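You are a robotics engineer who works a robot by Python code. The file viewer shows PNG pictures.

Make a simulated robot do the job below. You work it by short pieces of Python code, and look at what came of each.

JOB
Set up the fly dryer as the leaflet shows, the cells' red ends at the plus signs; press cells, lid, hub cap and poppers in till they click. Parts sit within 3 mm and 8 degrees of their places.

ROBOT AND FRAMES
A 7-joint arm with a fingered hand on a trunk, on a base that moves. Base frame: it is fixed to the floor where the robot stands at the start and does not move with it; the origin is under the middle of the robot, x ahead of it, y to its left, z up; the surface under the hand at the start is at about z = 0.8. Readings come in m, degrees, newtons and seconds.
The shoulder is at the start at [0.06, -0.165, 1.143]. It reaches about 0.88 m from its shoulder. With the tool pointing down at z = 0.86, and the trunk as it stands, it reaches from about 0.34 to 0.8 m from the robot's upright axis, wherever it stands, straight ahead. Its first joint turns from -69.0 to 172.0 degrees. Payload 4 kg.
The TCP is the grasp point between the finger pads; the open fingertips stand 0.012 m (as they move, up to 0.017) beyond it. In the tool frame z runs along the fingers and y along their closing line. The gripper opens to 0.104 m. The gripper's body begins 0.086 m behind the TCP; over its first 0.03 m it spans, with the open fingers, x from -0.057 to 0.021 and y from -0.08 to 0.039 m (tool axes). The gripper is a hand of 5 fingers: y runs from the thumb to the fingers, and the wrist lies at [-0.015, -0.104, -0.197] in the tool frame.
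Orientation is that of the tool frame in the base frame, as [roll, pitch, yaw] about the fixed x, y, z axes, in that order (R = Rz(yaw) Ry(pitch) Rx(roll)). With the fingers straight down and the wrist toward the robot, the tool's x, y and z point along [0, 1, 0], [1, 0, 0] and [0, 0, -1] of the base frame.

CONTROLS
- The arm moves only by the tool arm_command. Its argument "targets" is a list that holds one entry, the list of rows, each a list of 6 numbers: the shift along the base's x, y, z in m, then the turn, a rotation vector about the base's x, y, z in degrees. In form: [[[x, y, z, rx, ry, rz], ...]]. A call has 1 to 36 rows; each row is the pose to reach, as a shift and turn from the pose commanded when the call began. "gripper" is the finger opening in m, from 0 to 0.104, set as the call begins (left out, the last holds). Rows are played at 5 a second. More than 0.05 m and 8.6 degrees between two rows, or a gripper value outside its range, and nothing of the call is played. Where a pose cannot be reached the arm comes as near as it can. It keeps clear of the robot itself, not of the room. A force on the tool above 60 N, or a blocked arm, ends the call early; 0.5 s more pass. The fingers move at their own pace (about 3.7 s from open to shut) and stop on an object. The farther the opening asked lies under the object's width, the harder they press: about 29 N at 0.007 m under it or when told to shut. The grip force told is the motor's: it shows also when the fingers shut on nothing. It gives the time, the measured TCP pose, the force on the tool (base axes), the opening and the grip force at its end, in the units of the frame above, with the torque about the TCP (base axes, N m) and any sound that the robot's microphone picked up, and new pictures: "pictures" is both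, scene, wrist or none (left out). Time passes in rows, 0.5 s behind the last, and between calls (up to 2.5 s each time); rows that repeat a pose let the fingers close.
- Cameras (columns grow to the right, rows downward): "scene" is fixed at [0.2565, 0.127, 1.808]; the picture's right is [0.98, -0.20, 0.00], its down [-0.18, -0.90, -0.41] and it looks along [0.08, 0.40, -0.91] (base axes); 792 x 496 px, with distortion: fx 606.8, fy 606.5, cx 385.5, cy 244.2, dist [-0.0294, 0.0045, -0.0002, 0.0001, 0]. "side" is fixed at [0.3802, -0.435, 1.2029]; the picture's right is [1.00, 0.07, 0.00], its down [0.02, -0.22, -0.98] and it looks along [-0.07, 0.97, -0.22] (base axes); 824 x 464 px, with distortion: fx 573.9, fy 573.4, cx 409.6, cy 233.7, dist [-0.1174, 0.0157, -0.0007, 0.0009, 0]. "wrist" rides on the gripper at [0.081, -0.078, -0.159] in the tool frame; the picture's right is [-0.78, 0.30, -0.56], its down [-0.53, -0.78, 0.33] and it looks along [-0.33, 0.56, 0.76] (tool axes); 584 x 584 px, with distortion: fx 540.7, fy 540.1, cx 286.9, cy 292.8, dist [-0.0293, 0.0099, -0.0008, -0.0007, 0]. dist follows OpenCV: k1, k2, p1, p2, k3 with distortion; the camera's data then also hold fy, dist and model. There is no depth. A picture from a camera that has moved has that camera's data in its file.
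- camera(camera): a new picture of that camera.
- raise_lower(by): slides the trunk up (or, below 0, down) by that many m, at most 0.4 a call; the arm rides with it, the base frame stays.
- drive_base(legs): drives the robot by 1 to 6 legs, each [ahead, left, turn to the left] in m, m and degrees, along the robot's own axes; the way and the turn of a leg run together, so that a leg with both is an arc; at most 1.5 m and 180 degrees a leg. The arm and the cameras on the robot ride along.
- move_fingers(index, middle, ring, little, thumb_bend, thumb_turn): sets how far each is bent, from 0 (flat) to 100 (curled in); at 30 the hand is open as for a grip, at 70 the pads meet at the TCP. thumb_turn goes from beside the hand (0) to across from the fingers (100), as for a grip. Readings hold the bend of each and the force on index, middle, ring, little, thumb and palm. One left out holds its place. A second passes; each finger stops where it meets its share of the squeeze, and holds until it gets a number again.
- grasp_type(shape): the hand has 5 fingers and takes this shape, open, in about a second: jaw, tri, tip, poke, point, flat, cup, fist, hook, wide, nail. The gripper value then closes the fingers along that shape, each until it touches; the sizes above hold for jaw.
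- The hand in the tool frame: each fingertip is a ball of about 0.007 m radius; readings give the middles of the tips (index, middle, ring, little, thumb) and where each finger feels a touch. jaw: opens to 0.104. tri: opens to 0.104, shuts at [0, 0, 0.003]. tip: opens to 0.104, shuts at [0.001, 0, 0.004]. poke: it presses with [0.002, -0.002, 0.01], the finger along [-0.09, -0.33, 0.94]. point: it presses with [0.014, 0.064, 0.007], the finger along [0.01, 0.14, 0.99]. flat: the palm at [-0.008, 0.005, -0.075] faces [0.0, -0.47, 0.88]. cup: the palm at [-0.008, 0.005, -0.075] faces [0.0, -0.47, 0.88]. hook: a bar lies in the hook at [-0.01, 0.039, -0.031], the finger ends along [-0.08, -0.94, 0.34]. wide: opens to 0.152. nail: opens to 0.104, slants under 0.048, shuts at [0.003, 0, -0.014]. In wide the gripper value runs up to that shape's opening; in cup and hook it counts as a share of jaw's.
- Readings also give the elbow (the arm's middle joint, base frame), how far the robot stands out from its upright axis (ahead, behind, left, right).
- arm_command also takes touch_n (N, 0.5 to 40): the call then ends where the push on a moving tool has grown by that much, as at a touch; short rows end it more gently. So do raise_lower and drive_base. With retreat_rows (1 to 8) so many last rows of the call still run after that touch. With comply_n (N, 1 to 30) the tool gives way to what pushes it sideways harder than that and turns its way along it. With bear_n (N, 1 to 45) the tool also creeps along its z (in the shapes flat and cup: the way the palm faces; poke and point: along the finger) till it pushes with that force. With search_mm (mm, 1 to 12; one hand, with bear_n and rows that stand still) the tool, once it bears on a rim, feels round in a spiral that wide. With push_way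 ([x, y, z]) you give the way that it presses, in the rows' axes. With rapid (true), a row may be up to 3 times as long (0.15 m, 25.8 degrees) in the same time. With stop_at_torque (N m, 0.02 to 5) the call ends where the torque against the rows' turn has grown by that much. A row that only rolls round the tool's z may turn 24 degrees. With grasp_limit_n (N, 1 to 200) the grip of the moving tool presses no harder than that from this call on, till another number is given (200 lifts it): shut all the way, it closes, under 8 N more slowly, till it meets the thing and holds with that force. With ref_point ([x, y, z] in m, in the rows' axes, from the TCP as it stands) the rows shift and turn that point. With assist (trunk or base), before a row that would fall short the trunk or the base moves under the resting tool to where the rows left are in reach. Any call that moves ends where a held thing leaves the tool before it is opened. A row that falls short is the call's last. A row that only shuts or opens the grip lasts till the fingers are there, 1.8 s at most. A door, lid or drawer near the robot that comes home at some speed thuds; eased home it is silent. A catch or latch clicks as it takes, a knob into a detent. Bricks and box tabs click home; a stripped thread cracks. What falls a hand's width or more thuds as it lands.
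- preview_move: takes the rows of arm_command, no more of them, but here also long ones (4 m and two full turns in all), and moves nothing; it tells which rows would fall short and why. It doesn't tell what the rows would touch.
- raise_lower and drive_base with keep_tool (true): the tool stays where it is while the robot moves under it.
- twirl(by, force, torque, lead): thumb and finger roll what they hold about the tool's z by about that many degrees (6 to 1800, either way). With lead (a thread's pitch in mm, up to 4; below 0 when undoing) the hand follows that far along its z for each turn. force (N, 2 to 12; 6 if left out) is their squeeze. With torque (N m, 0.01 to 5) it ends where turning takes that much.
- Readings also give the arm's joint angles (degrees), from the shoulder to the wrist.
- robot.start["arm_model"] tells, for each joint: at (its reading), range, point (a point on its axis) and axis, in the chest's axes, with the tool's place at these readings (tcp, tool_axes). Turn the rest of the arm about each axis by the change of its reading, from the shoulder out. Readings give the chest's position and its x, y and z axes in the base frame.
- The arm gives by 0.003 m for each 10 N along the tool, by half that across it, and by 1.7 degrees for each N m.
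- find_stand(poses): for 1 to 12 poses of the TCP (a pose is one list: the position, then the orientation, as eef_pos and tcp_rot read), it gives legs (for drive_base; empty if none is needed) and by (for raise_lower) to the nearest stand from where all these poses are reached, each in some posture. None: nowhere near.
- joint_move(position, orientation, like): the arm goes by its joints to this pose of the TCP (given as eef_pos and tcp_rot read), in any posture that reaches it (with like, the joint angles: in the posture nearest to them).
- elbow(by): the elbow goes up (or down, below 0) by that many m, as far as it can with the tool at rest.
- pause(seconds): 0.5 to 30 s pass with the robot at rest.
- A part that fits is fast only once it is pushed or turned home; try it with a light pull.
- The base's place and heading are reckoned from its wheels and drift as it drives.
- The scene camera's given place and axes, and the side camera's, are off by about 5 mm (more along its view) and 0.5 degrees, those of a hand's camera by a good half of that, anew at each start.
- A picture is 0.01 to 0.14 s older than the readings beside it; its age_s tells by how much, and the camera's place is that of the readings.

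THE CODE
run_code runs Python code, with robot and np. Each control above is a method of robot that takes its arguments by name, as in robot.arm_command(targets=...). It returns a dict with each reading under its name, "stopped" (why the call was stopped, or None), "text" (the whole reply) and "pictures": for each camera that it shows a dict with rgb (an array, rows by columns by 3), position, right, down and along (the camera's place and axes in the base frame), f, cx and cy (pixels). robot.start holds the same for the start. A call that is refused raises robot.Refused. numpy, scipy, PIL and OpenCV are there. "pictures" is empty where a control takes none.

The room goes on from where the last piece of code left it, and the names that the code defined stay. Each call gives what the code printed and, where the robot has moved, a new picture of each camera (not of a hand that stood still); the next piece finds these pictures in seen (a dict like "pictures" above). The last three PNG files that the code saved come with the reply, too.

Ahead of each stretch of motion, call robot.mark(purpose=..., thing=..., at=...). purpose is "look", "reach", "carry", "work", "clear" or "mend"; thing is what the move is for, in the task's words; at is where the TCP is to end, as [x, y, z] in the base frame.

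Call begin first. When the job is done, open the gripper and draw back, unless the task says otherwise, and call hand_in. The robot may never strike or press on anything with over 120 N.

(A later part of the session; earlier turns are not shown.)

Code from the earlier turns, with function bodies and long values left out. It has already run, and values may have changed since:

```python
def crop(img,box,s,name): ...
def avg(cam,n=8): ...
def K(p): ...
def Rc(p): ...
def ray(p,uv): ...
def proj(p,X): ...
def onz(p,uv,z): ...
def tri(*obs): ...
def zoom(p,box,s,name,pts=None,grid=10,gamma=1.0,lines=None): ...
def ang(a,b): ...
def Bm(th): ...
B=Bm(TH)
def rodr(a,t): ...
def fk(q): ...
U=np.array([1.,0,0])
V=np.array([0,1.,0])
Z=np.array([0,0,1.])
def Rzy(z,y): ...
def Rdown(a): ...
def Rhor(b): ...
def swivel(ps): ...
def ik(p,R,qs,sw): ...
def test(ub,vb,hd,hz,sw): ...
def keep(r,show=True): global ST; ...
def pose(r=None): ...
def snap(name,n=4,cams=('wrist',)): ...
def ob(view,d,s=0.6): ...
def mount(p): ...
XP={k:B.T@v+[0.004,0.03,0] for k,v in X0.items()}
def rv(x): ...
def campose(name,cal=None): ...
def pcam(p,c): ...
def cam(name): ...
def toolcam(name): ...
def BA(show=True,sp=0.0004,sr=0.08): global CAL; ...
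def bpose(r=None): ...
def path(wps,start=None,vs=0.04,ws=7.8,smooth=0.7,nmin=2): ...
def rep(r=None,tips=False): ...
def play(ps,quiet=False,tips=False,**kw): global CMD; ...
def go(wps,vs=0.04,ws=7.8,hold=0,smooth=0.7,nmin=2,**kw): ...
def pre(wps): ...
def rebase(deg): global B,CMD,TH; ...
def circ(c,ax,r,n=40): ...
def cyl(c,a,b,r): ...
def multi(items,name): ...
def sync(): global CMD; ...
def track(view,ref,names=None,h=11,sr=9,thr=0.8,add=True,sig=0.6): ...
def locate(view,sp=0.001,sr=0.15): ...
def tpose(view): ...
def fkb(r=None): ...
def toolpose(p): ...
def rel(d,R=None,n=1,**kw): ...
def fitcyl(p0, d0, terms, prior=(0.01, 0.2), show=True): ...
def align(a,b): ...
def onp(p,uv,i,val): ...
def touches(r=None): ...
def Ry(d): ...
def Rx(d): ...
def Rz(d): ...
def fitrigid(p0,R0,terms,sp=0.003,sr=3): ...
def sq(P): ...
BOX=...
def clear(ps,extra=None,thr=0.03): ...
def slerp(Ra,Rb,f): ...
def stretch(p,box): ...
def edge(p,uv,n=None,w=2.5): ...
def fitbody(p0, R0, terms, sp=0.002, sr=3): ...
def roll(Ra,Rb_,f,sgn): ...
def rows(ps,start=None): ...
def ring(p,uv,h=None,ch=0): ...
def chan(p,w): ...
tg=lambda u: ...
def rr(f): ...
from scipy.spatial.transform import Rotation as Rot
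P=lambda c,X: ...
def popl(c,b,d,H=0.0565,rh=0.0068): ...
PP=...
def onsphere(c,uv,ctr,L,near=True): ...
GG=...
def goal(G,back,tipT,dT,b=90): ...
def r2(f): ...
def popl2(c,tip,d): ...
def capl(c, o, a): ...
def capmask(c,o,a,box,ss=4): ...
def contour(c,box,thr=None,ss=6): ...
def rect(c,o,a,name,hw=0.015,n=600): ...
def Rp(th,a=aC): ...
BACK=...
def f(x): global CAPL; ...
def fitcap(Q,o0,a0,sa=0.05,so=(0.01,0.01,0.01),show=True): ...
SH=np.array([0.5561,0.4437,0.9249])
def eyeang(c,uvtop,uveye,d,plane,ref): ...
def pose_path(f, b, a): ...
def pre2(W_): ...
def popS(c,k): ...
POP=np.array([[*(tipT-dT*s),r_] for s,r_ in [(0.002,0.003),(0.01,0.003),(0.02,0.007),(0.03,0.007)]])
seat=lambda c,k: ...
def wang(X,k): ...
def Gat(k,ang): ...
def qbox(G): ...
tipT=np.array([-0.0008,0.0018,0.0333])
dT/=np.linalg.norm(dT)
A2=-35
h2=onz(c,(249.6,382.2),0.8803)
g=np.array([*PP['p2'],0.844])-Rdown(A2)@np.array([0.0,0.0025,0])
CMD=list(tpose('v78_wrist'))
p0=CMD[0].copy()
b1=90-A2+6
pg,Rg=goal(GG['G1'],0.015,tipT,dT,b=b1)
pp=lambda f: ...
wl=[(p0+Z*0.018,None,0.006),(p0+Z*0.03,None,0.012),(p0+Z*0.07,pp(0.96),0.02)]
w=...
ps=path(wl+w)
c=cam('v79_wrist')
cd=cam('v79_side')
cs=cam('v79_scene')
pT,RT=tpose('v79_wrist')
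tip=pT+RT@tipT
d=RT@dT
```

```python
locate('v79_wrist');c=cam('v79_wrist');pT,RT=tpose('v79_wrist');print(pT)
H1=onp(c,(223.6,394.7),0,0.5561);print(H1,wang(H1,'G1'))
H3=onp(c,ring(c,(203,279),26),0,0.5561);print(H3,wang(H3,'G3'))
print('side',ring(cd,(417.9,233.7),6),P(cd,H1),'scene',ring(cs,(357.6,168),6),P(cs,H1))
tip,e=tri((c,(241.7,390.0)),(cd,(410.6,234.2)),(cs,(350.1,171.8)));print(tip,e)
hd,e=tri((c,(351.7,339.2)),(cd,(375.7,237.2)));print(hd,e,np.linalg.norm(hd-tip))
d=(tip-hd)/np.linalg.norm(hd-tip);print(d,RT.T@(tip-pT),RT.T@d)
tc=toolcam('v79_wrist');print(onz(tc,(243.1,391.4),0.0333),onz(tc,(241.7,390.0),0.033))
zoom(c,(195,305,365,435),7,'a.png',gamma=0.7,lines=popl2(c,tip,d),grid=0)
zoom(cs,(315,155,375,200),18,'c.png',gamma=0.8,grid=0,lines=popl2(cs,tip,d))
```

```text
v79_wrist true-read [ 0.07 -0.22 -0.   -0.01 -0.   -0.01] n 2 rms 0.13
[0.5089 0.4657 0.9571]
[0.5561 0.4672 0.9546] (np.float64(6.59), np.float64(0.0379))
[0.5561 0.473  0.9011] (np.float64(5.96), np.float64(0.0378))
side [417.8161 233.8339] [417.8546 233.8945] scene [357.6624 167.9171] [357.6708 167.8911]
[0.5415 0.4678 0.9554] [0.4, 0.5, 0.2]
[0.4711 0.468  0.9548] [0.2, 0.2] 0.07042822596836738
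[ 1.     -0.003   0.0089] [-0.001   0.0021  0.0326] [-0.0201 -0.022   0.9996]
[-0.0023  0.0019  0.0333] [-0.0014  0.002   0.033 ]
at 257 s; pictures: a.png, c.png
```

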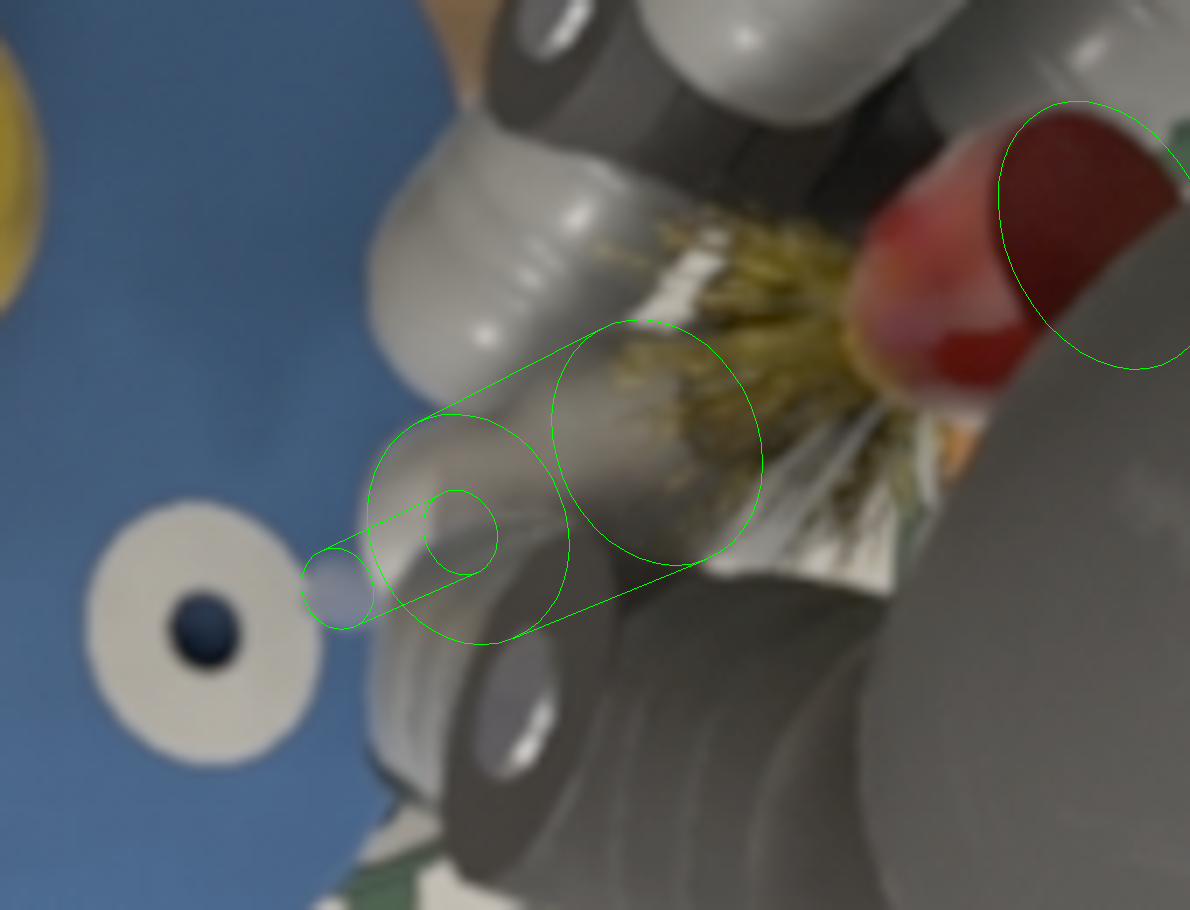

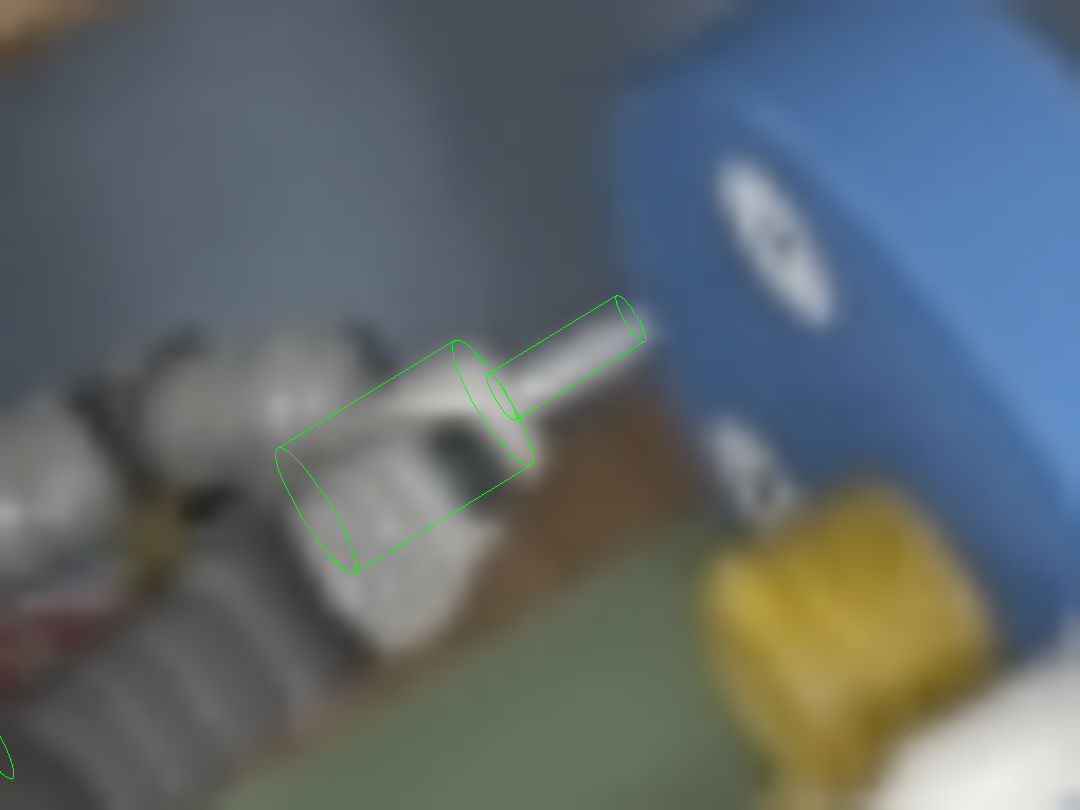

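```python
tip=np.array([0.5417,0.4676,0.9553]);GG['G1']=H1.copy();GG['G3']=H3.copy()
tipT=RT.T@(tip-pT);dT=RT.T@d
CMD=[pT.copy(),RT.copy()]
p1_,R1_=goal(GG['G1'],0.006,tipT,dT,b=b1);p2_,_=goal(GG['G1'],-0.014,tipT,dT,b=b1)
r=go([(p1_,R1_,0.005),(p2_,R1_,0.003)],touch_n=3,tips=True)
W=snap('v80',3,('wrist','side'))
track('v80_wrist','v79_wrist',names=['tD','tE'],h=8);locate('v80_wrist');pT,RT=tpose('v80_wrist');print(pT)
if not ST['stopped'] and np.linalg.norm(ST['contact_force'])<2.5:
    CMD=[pT.copy(),RT.copy()]
    robot.mark(purpose='work',thing='popper',at=(B@(CMD[0]+U*0.003)).tolist())
    push=np.clip(0.5771-(pT+RT@tipT)[0],0.0055,0.008);print('push',push)
    r=go([(CMD[0]+U*push,None,0.0013)],tips=True)
W=snap('v81',4,('wrist','side','scene'))
track('v81_wrist','v79_wrist',names=['tD','tE'],h=8);locate('v81_wrist');print(tpose('v81_wrist')[0])
c=cam('v81_wrist');cd=cam('v81_side');cs=cam('v81_scene')
zoom(c,(195,295,365,425),7,'a.png',gamma=0.8,lines=seat(c,'G1'),grid=0)
zoom(cd,(380,215,440,265),18,'b.png',gamma=0.8,grid=0,lines=seat(cd,'G1'))
```

```text
t 259.6 p [0.5358 0.4654 0.9556] dev mm [-1.6  0.2 -1. ] deg [-0.48 -0.19 -0.09] F [-1.1  0.1  1.2] T [0.   0.01 0.01]
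   gap 0.0063 grip 5.7 tri ff [3.4, 3.4, 0.1, 0.1, 4.1, 0.1] q [66.3, 26.0, -104.2, 110.9, -4.5, -61.4, -41.5] elb [0.33 0.1  1.14] base [-0.1888, 0.3556, 24.9] 1.2679
   bend [68.0, 68.0, 100.0, 100.0, 68.0, 100.0] tips [[0.0083, 0.0091, 0.004], [-0.0094, 0.0099, 0.0045], [-0.0252, -0.0053, -0.0655], [-0.037, -0.0052, -0.0696], [0.0, -0.0095, 0.0021]]
   >> touch: [[0.0051, 0.0064, 0.0038], [-0.0052, 0.0063, 0.0034], -, -, [-0.0004, -0.0038, 0.0036]]
   >> joints allow a turn about the tool's z of: [220.0, -130.0]
tD [ 0.9 -0.3] 0.82; tE [ 0.9 -0.2] 0.97; 
v80_wrist true-read [ 0.13 -0.35  0.02 -0.01 -0.01 -0.01] n 2 rms 0.08
[0.536  0.466  0.9558]
push 0.008
t 261.7 p [0.5405 0.4669 0.9556] dev mm [-3.5  0.9 -0.2] deg [0.13 0.06 0.21] F [-6.3  1.7 -1. ] T [ 0.05 -0.03  0.02]
   gap 0.007 grip 8.8 tri ff [4.5, 6.1, 0.0, 0.1, 6.5, 0.0] q [67.4, 25.7, -104.8, 110.0, -3.7, -60.2, -40.9] elb [0.33 0.1  1.14] base [-0.1889, 0.3556, 24.9] 1.2671
   bend [70.0, 69.0, 100.0, 100.0, 67.0, 100.0] tips [[0.0095, 0.0084, 0.0023], [-0.0086, 0.0097, 0.0029], [-0.0265, -0.0044, -0.0662], [-0.0376, -0.0049, -0.0705], [-0.0008, -0.0103, 0.0031]]
   >> touch: [[0.0045, 0.0051, 0.0037], [-0.0049, 0.0055, 0.0043], -, -, [0.0001, -0.0044, 0.0029]]
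   >> joints allow a turn about the tool's z of: [220.0, -130.0]
   >> heard: snap
tE [1.1 0.5] 0.94; 
v81_wrist true-read [-0.   -0.41 -0.24 -0.01  0.01 -0.01] n 1 rms 0.08
[0.5411 0.4671 0.956 ]
at 262 s; pictures: scene, wrist, side, a.png, b.png
```

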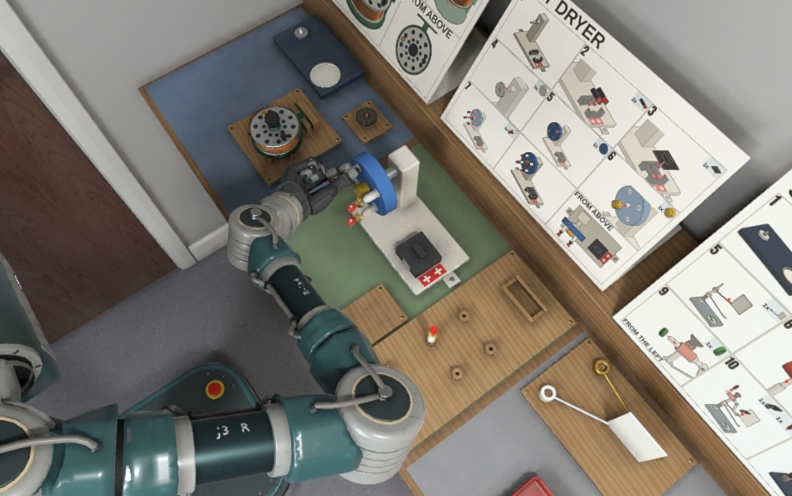

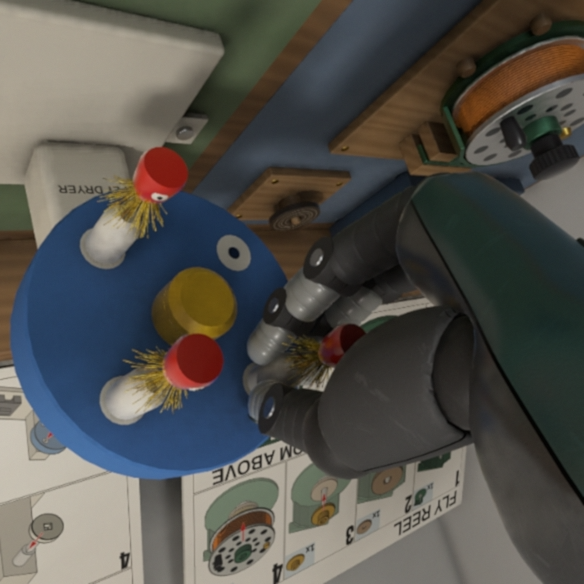

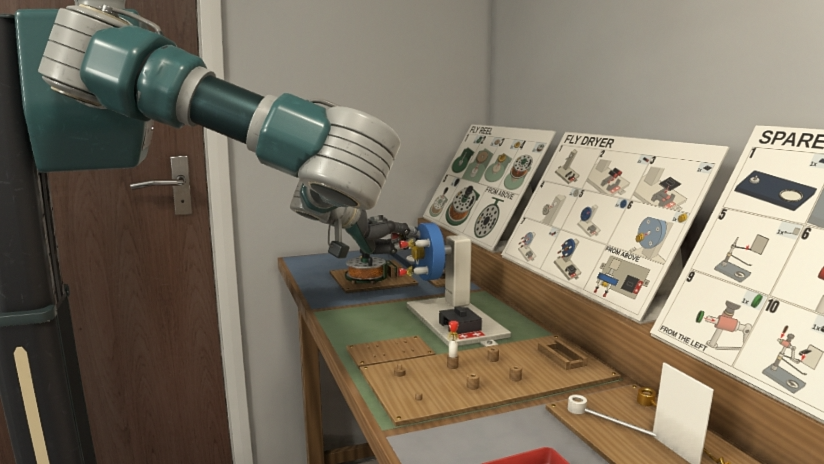

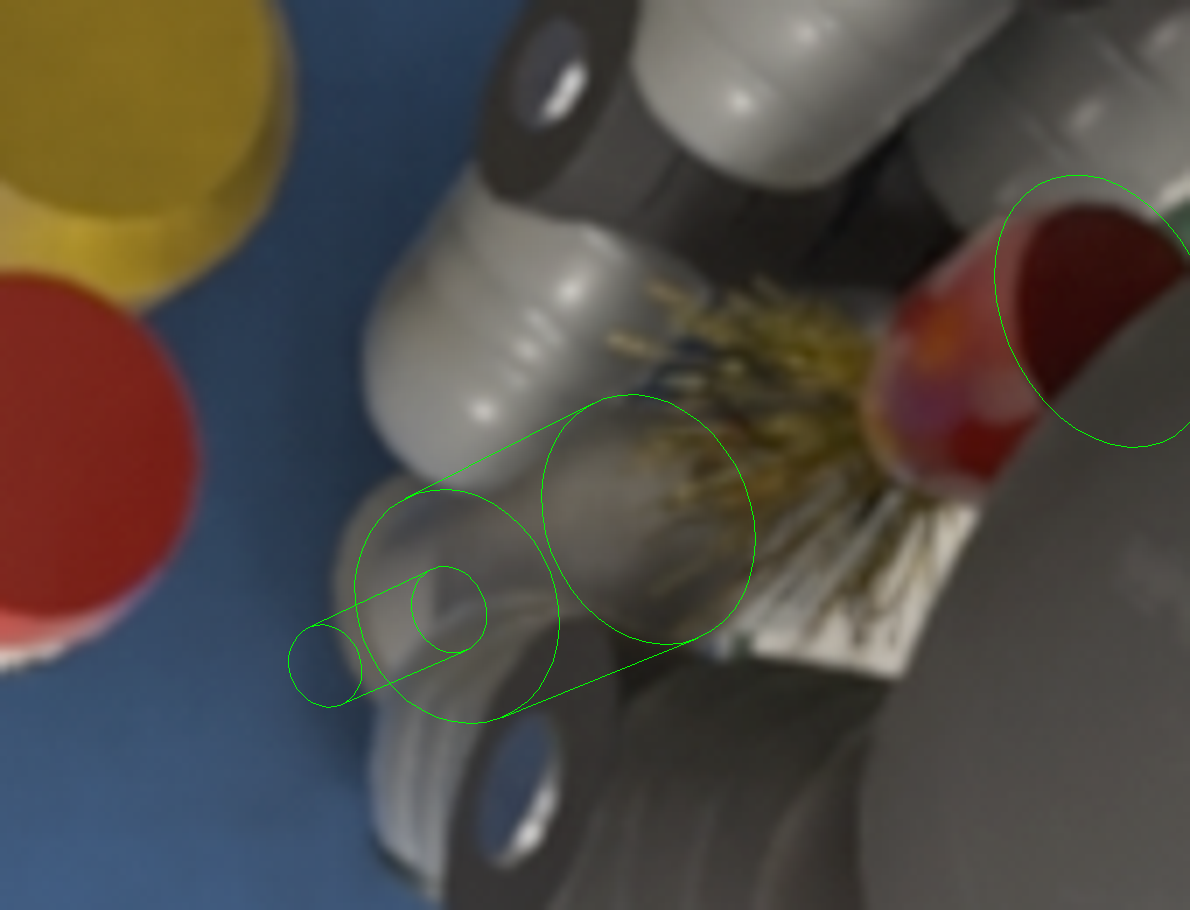

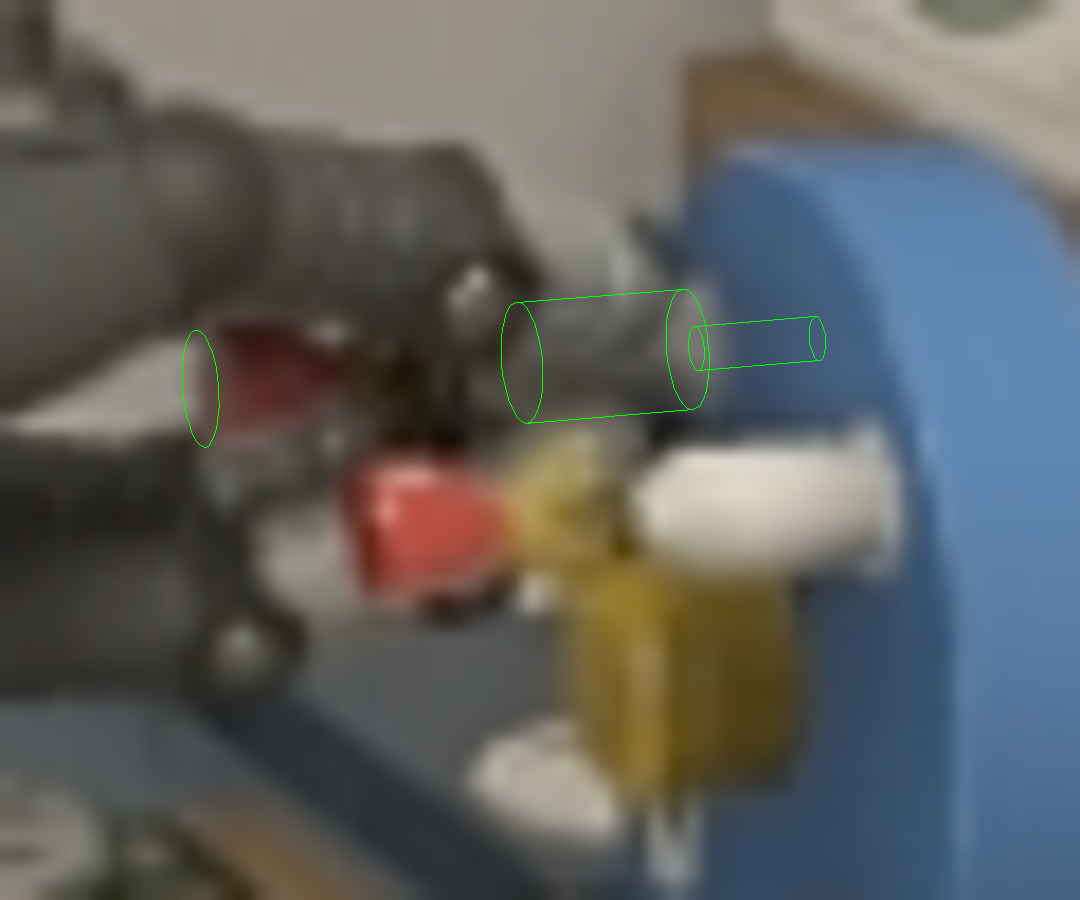

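```python
tgt=np.array([0.474,0.4665,0.956])
robot.mark(purpose='clear',thing='popper',at=(B@tgt).tolist())
r=go([(CMD[0]-U*0.003,None)],gripper=0.030,tips=True)
assert ST['grasp_force']<1
r=go([(CMD[0]+[-0.012,0.0005,0],None,0.008),(tgt,None,0.02)],tips=True)
W=snap('v82',5,('wrist','side','scene'))
track('v82_wrist','v79_wrist',names=['tD','tE'],h=8);locate('v82_wrist');print(tpose('v82_wrist')[0])
c=cam('v82_wrist');cd=cam('v82_side');cs=cam('v82_scene')
H3=onp(c,ring(c,P(c,GG['G3']),24),0,0.5561);print(H3,wang(H3,'G3'))
zoom(c,(0,220,300,510),4,'a.png',gamma=0.8,lines=seat(c,'G4')+seat(c,'G2')+seat(c,'G1')+capl(c,SH,U),grid=0)
zoom(cd,(380,220,445,285),16,'b.png',gamma=0.8,grid=0,lines=seat(cd,'G4')+seat(cd,'G2')+seat(cd,'G1')+capl(cd,SH,U))
```

```text
t 262.7 p [0.5418 0.4643 0.9563] dev mm [ 0.8 -1.7  0.5] deg [0.14 0.13 0.08] F [ 0.1 -0.5  0.6] T [ 0.02 -0.02  0.01]
   gap 0.0259 grip 0.0 tri ff [0.1, 0.1, 0.0, 0.0, 0.0, 0.1] q [67.3, 26.0, -104.7, 110.3, -3.8, -60.5, -40.9] elb [0.33 0.1  1.14] base [-0.1886, 0.3557, 24.9] 1.2669
   bend [60.0, 58.0, 100.0, 100.0, 62.0, 100.0] tips [[0.0089, 0.0201, 0.0048], [-0.009, 0.0217, 0.0036], [-0.0245, -0.0051, -0.0632], [-0.0368, -0.0084, -0.0676], [-0.001, -0.0211, 0.0035]]
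   >> joints allow a turn about the tool's z of: [220.0, -130.0]
t 264.4 p [0.4751 0.4664 0.9567] dev mm [ 1.1 -0.1  0.7] deg [0.14 0.13 0.08] F [-0.4 -0.1  0.3] T [-0.04 -0.03 -0.04]
   gap 0.0309 grip 0.1 tri ff [0.1, 0.0, 0.0, 0.0, 0.1, 0.0] q [62.9, 26.3, -106.2, 120.0, -8.9, -70.9, -40.6] elb [0.32 0.1  1.12] base [-0.1888, 0.3556, 24.9] 1.2669
   bend [59.0, 59.0, 95.0, 96.0, 58.0, 100.0] tips [[0.0099, 0.0205, 0.0045], [-0.009, 0.0217, 0.0036], [-0.0251, -0.0073, -0.0558], [-0.0373, -0.0081, -0.0614], [0.0, -0.0233, 0.0025]]
   >> joints allow a turn about the tool's z of: [220.0, -110.0]
tD [0.2 1.2] 0.89; tE [0.2 1. ] 0.97; 
v82_wrist true-read [-0.18 -0.04 -0.49  0.    0.03 -0.  ] n 2 rms 0.13
[0.4747 0.4666 0.9562]
[0.5561 0.4731 0.9012] (np.float64(6.22), np.float64(0.0378))
at 264 s; pictures: scene, wrist, side, a.png, b.png
```

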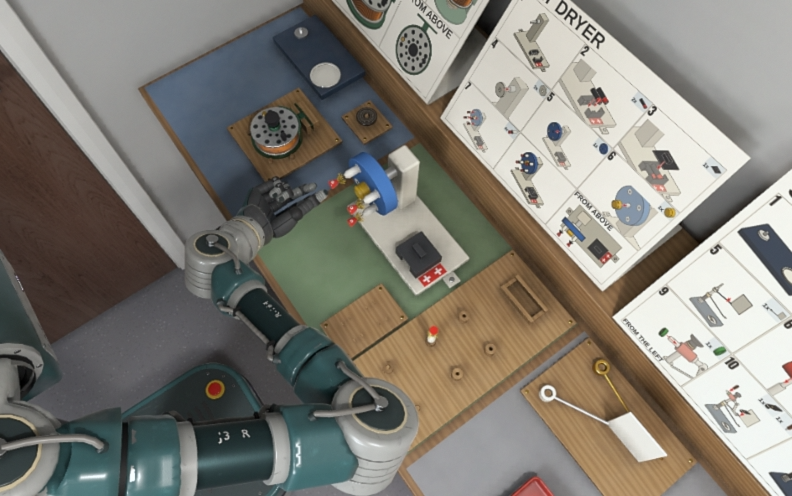

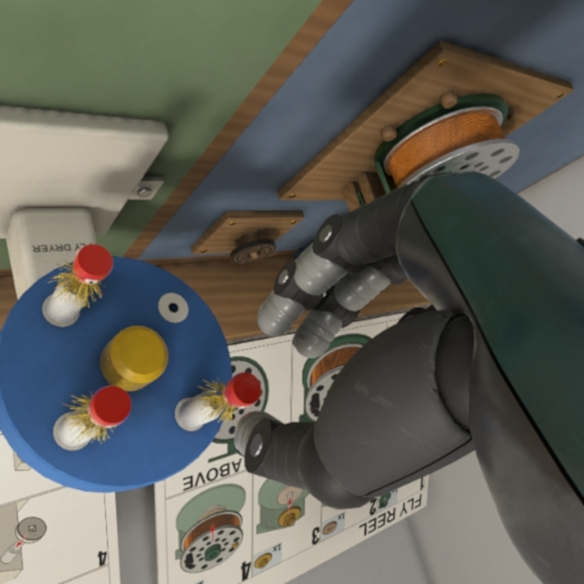

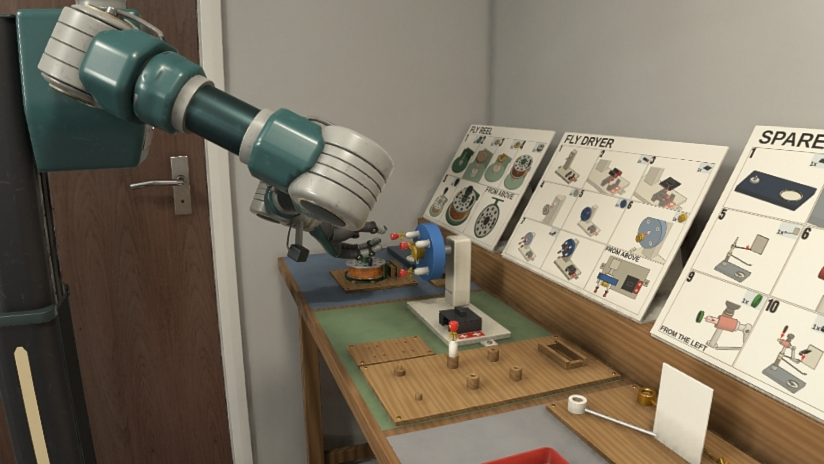

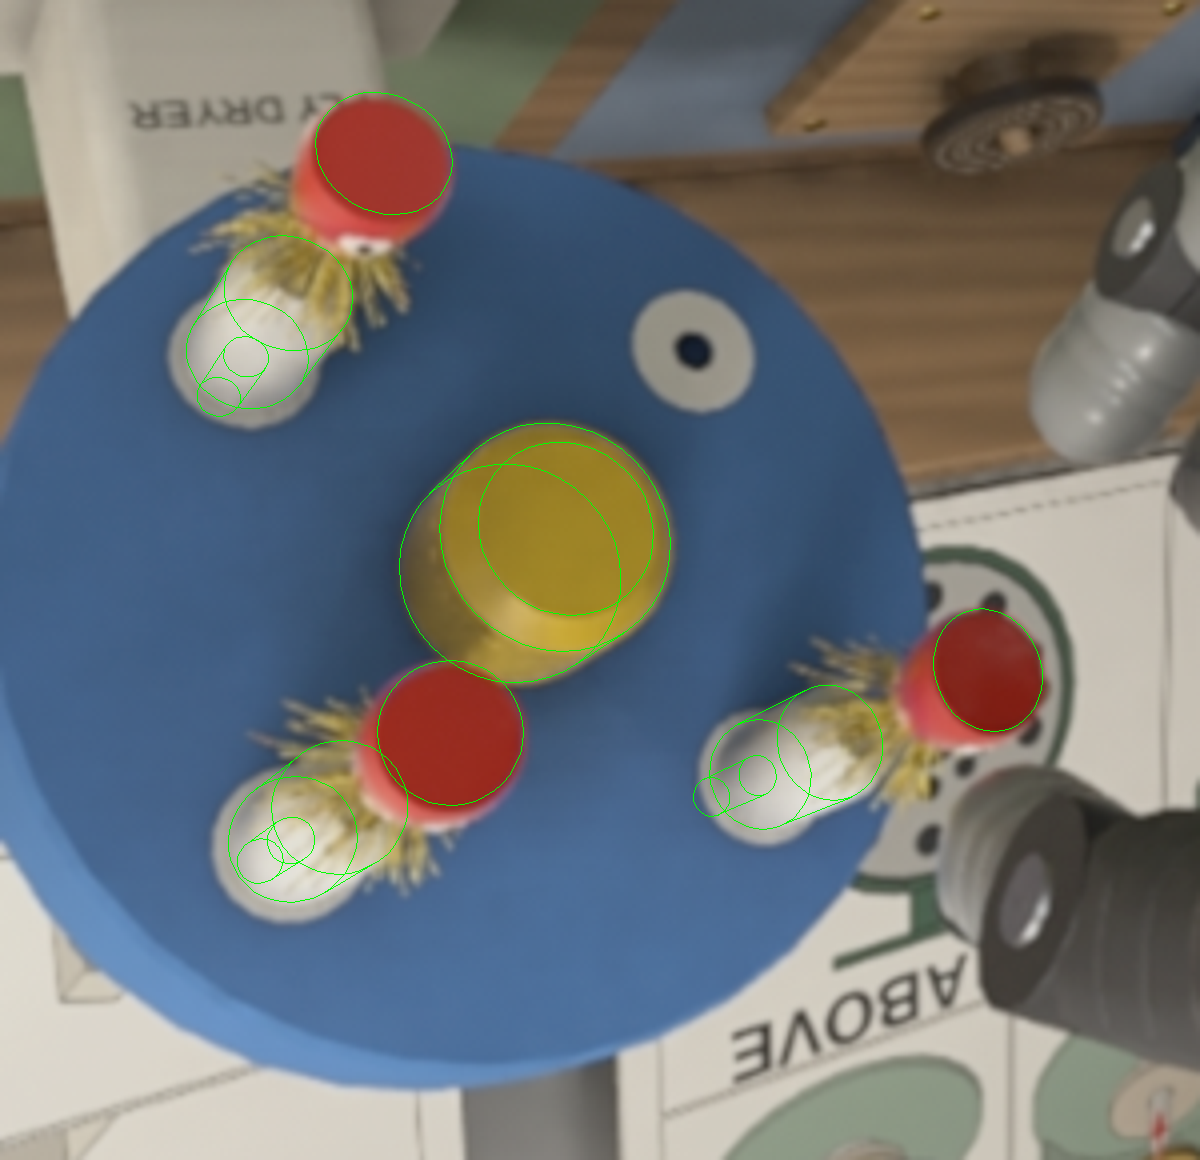

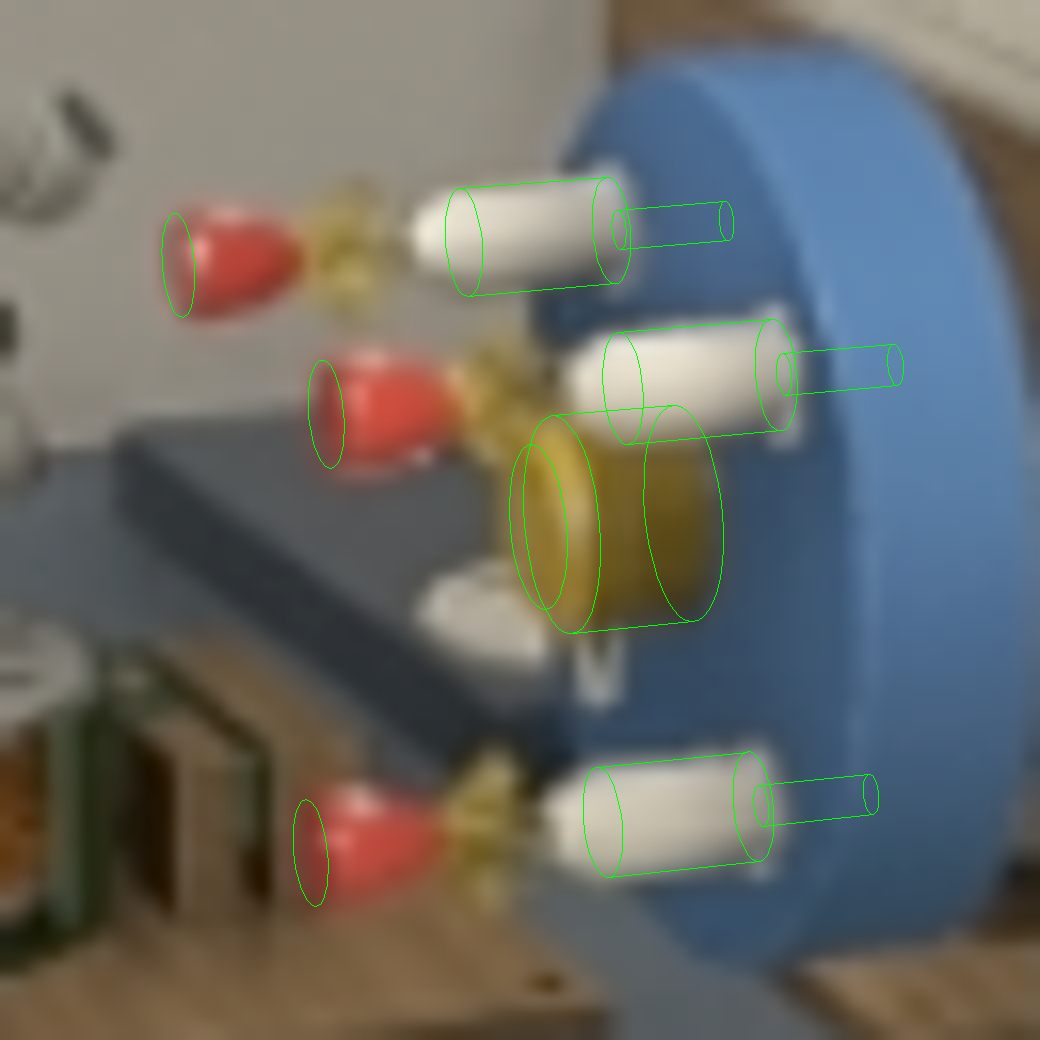

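```python
CMD=list(tpose('v82_wrist'));GG['G3']=H3.copy()
BOX['q1']=qbox(GG['G1']);BOX['q2']=qbox(GG['G2']);BOX['q4']=qbox(GG['G4'])
A1=38;b3=90-A1+6
g=np.array([*PP['p1'],0.844])-Rdown(A1)@np.array([-0.0003,0.0025,0])
pp=lambda f:pose_path(f,b1,A1)
w=[(np.array([0.452,0.41,0.957]),pp(0.22)),(np.array([0.455,0.32,0.95]),pp(0.55)),(np.array([0.485,0.24,0.932]),pp(0.82)),(g+Z*0.061,Rdown(A1))]
ps=path(w);clear(ps,BACK)
print([round(np.degrees(np.linalg.norm(Rot.from_matrix(R@CMD[1].T).as_rotvec()))) for p,R in ps])
pre(w+[(g,None)])
robot.mark(purpose='reach',thing='popper',at=(B@g).tolist())
r=go(w,tips=True)
W=snap('v83',4,('wrist','side','scene'))
c=cam('v83_wrist');cd=cam('v83_side');cs=cam('v83_scene')
zoom(c,(145,350,285,450),8,'a.png',lines=popS(c,'p1'),gamma=0.7)
```

```text
clearance (m,row,sphere): {'q2': (0.0233, 5, 1), 'q1': (0.0162, 0, 1), 'p1': (0.015, 18, 0)} rows 19
[3, 10, 17, 24, 32, 39, 46, 53, 61, 68, 75, 82, 89, 96, 103, 110, 117, 123, 126]
20 every row is in reach
fingertips at the last pose, as now bent (base frame): [[0.379, 0.411, 0.84], [0.395, 0.404, 0.84], [0.396, 0.371, 0.9], [0.407, 0.365, 0.906], [0.367, 0.368, 0.841]]
t 268.7 p [0.5073 0.191  0.9051] dev mm [ 0.9 -1.2  0.1] deg [-0.    0.    0.35] F [-0.2 -0.4 -0.4] T [-0.   -0.03 -0.03]
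   gap 0.0309 grip 0.0 tri ff [0.1, 0.0, 0.0, 0.1, 0.0, 0.1] q [37.4, 60.0, -51.1, 103.8, 67.0, -49.9, -3.9] elb [ 0.16 -0.05  1.13] base [-0.1888, 0.3556, 24.9] 1.2671
   bend [59.0, 59.0, 95.0, 96.0, 58.0, 100.0] tips [[0.0088, 0.023, 0.0037], [-0.009, 0.0217, 0.0036], [-0.0251, -0.0073, -0.0558], [-0.0373, -0.0081, -0.0614], [0.0, -0.0233, 0.0025]]
   >> joints allow a turn about the tool's z of: [160.0, -170.0]
at 269 s; pictures: scene, wrist, side, a.png
```

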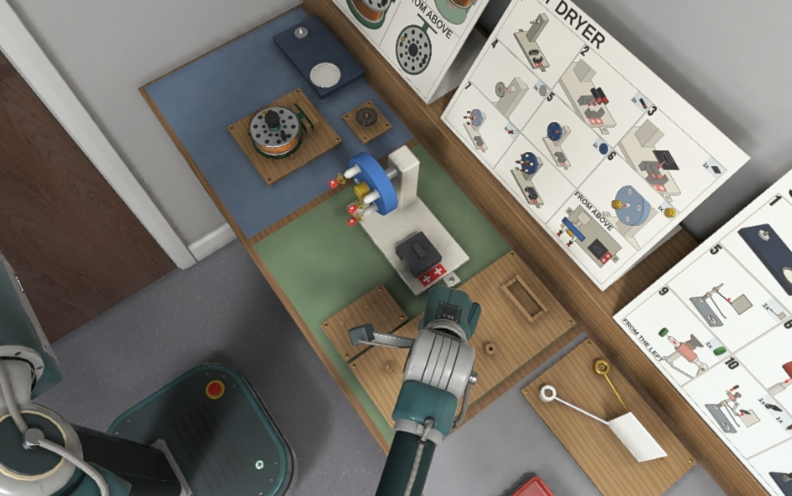

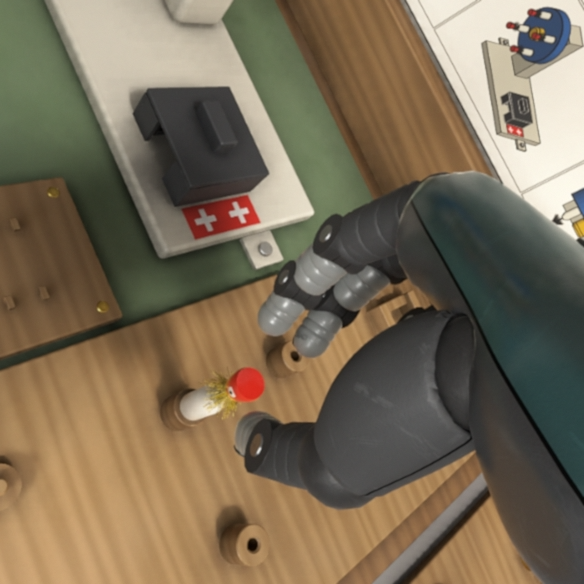

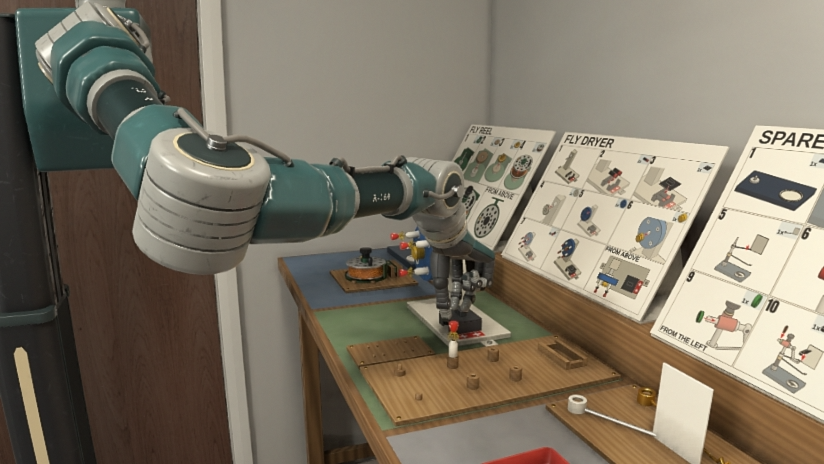

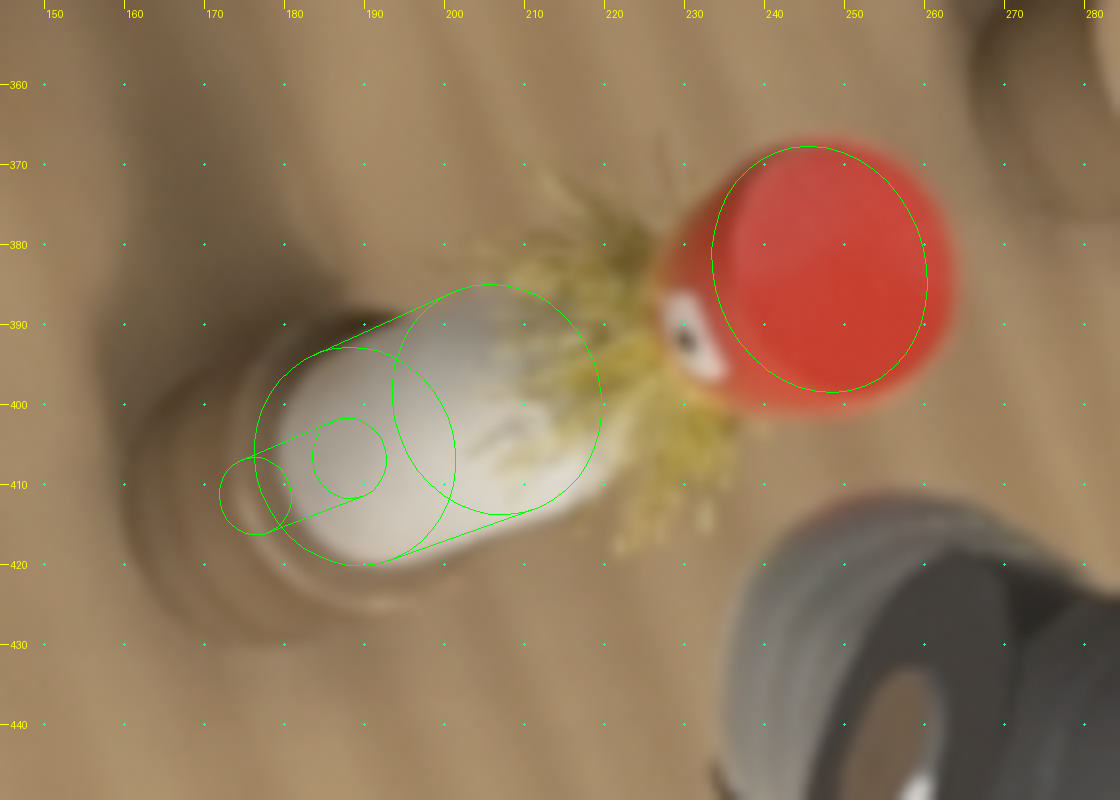

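```python
ob('v83_wrist',{'p1':(249.8,383.3)},0.3);track('v83_wrist','v48_wrist',names=['plus1','plus2','tabR'],h=9);locate('v83_wrist')
c=cam('v83_wrist');print(onz(c,(249.8,383.3),0.8803))
CMD=list(tpose('v83_wrist'));print(CMD[0])
g=np.array([*PP['p1'],0.844])-Rdown(A1)@np.array([-0.0002,0.0025,0])
r=go([(g+[0,0,0.04],Rdown(A1),0.02),(g,None,0.014)],hold=1,tips=True)
W=snap('v84',3,('wrist','side'))
track('v84_wrist','v83_wrist',names=['plus1','plus2','tabR'],h=9);locate('v84_wrist')
c=cam('v84_wrist');cd=cam('v84_side');pT,RT=tpose('v84_wrist');print(RT.T@(XP['p1']-pT))
zoom(c,(200,290,380,470),6,'a.png',lines=popS(c,'p1'),gamma=0.7)
```

```text
plus1 [2.  0.2] 0.98; plus2 [2.  0.1] 0.96; tabR [2.1 0.7] 0.85; 
v83_wrist true-read [-0.75  0.53 -0.48  0.01  0.03  0.06] n 4 rms 0.31
[0.5085 0.1935 0.8803]
[0.5063 0.192  0.9052]
t 270.3 p [0.5047 0.1909 0.8436] dev mm [-1.7 -1.2 -0.4] deg [ 0.06 -0.08 -0.15] F [ 0.9 -0.9 -0.3] T [-0.01  0.    0.01]
   gap 0.0309 grip 0.1 tri ff [0.0, 0.0, 0.0, 0.0, 0.0, 0.1] q [32.9, 56.5, -53.0, 97.7, 64.0, -43.4, -6.5] elb [ 0.16 -0.04  1.11] base [-0.1888, 0.3556, 24.9] 1.2671
   bend [59.0, 59.0, 95.0, 96.0, 58.0, 100.0] tips [[0.0088, 0.023, 0.0037], [-0.009, 0.0217, 0.0036], [-0.0251, -0.0073, -0.0558], [-0.0373, -0.0081, -0.0614], [0.0, -0.0233, 0.0025]]
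   >> joints allow a turn about the tool's z of: [120.0, -160.0]
plus1 [ 0.4 -0.2] 0.99; plus2 [ 0.5 -0.1] 0.97; tabR [1.  0.8] 0.92; 
v84_wrist true-read [ 0.06  0.2  -0.33 -0.    0.01  0.03] n 3 rms 0.58
[-0.0003  0.0038 -0.037 ]
at 270 s; pictures: scene, wrist, side, a.png
```

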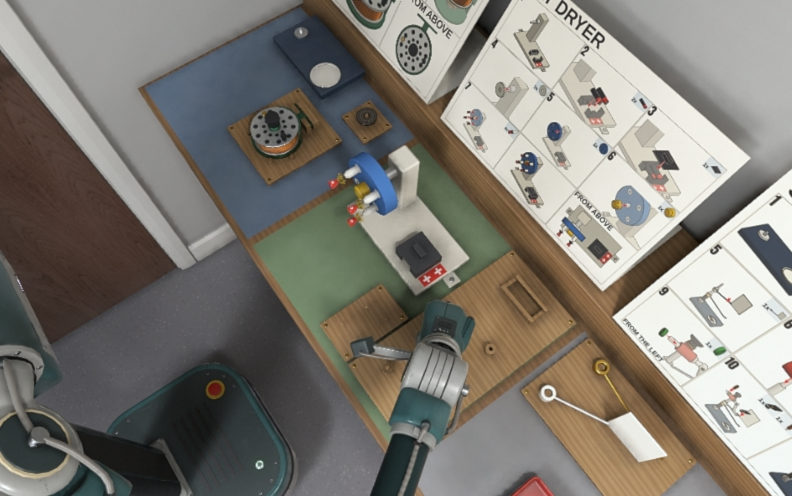

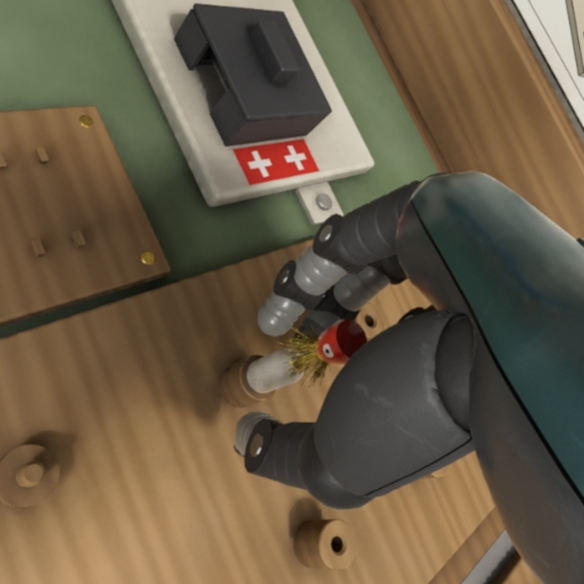

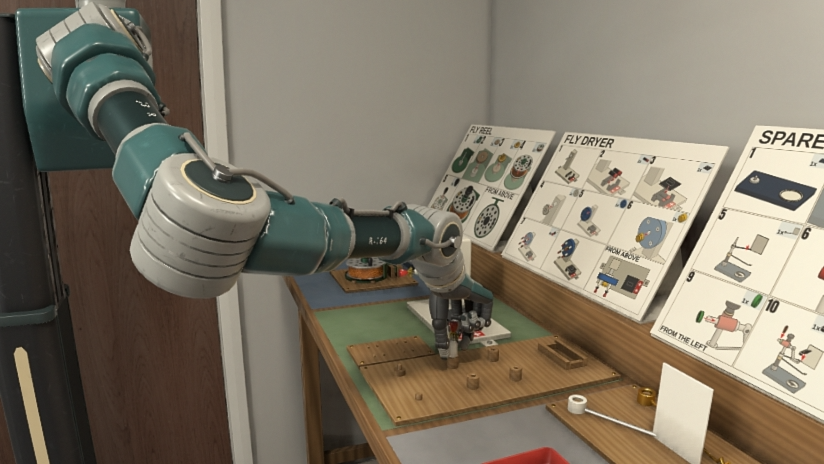

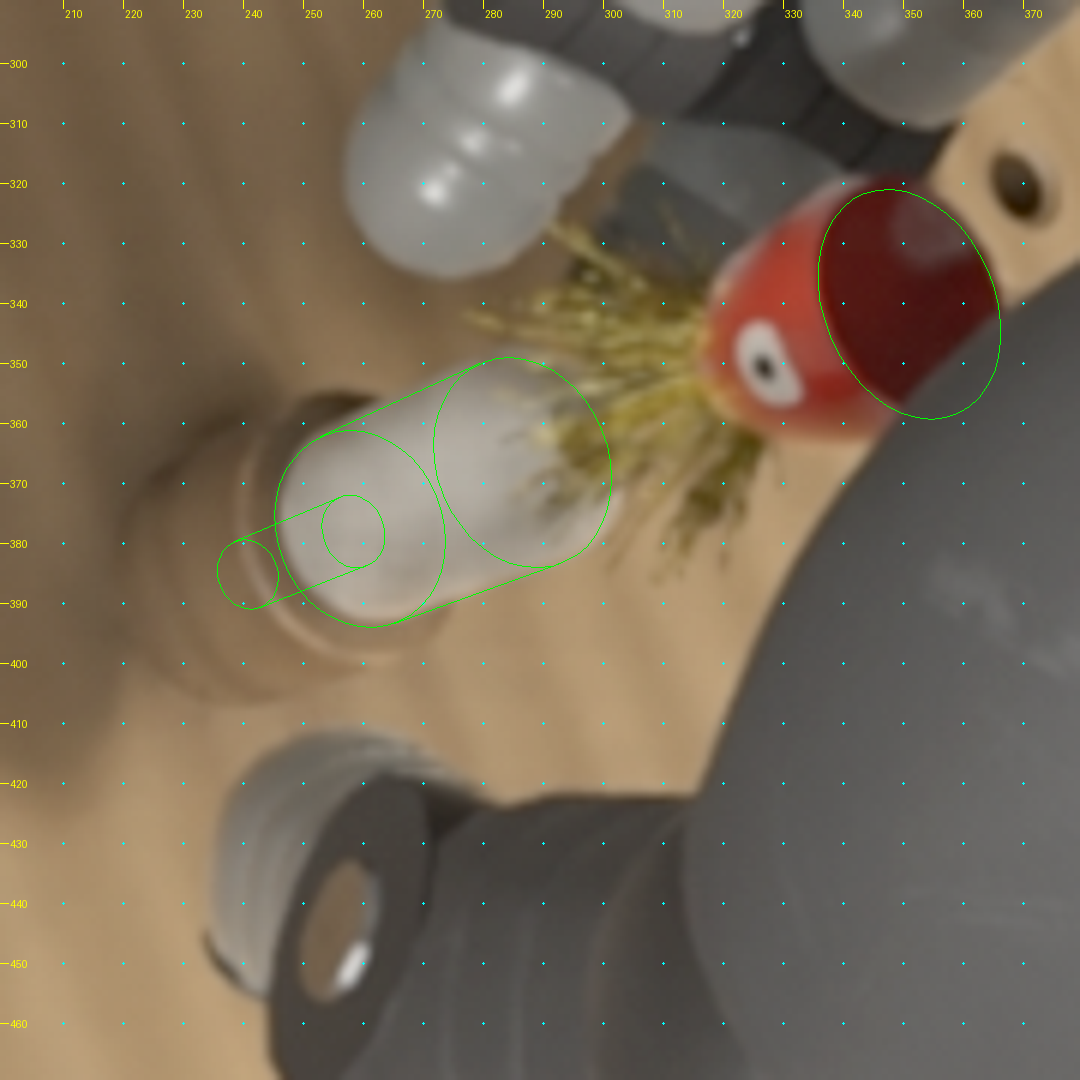

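```python
CMD=[pT.copy(),RT.copy()]
r=go([(pT+RT[:,1]*0.0016+Z*0.0005,None)],hold=5,gripper=0.005,grasp_limit_n=10,tips=True)
W=snap('v85',3,('wrist','side'))
track('v85_wrist','v83_wrist',names=['plus1','plus2','tabR'],h=9);locate('v85_wrist')
c=cam('v85_wrist')
zoom(c,(200,290,380,470),6,'a.png',lines=popS(c,'p1'),gamma=0.7)
CMD=list(tpose('v85_wrist'));p0=CMD[0].copy();print(p0)
BOX.pop('p1',None);BOX['s1']=[0.4995,0.5175,0.185,0.203,0.8,0.825]
pg,Rg=goal(GG['G3'],0.015,tipT,dT,b=b3)
pp=lambda f:pose_path(f,b3,A1)
wl=[(p0+Z*0.018,None,0.006),(p0+Z*0.03,None,0.012),(p0+Z*0.055+V*0.01,pp(0.94),0.02)]
w=[(np.array([0.48,0.27,0.925]),pp(0.72)),(np.array([0.45,0.35,0.92]),pp(0.45)),(np.array([0.443,0.43,0.908]),pp(0.18)),(np.array([0.455,pg[1],pg[2]]),Rg),(pg,Rg,0.02)]
ps=path(wl+w);clear(ps[4:],np.vstack([POP,BACK]))
print([round(np.degrees(np.linalg.norm(Rot.from_matrix(R@CMD[1].T).as_rotvec()))) for p,R in ps])
pre(wl+w+[(pg+U*0.035,None)])
clear([goal(GG['G3'],-0.017,tipT,dT,b=b3)],BACK)
```

```text
t 272.8 p [0.5074 0.1935 0.8438] dev mm [0.9 1.1 0. ] deg [-0.02 -0.02  0.01] F [-0.2  1.   0.5] T [0.02 0.   0.  ]
   gap 0.0079 grip 10.4 tri ff [4.6, 4.3, 0.0, 0.1, 7.8, 0.1] q [33.1, 56.2, -53.0, 97.5, 63.8, -43.7, -6.3] elb [ 0.16 -0.04  1.11] base [-0.1888, 0.3556, 24.9] 1.2671
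   bend [68.0, 69.0, 100.0, 100.0, 67.0, 100.0] tips [[0.0089, 0.0092, 0.0037], [-0.0088, 0.0089, 0.0027], [-0.0249, -0.0046, -0.0648], [-0.0363, -0.0051, -0.0701], [0.0002, -0.0103, 0.0017]]
   >> mean force: [-0.09, -0.27, 0.07]
   >> touch: [[0.0053, 0.0065, 0.0039], [-0.0046, 0.0056, 0.0026], -, -, [-0.0001, -0.0041, 0.002]]
   >> joints allow a turn about the tool's z of: [120.0, -160.0]
plus1 [ 0.9 -1.1] 0.99; plus2 [ 0.8 -0.8] 0.98; tabR [ 1.2 -0.1] 0.94; 
v85_wrist true-read [-0.14 -0.05 -0.6  -0.01  0.01  0.03] n 3 rms 0.46
[0.5078 0.1934 0.8436]
clearance (m,row,sphere): {'s1': (0.0185, 0, 21), 'q2': (0.0165, 11, 9), 'q4': (0.0104, 26, 3), 'q1': (0.012, 26, 12), 'cap2': (0.0158, 26, 21), 'shaft': (0.0235, 26, 21), 'wheel2': (0.013, 26, 21)} rows 27
[0, 0, 0, 0, 3, 9, 17, 25, 32, 40, 48, 55, 63, 71, 78, 86, 94, 101, 109, 117, 124, 132, 140, 147, 155, 163, 170, 174, 175, 175, 175]
32 every row is in reach
fingertips at the last pose, as now bent (base frame): [[0.299, 0.65, 0.902], [0.292, 0.663, 0.892], [0.221, 0.656, 0.896], [0.212, 0.663, 0.89], [0.29, 0.665, 0.913]]
clearance (m,row,sphere): {'shaft': (0.0232, 0, 0), 'wheel2': (0.003, 0, 2), 'cap2': (0.0181, 0, 0), 'q4': (0.0101, 0, 3), 'q1': (0.0107, 0, 12)} rows 1
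at 273 s; pictures: scene, wrist, side, a.png
```

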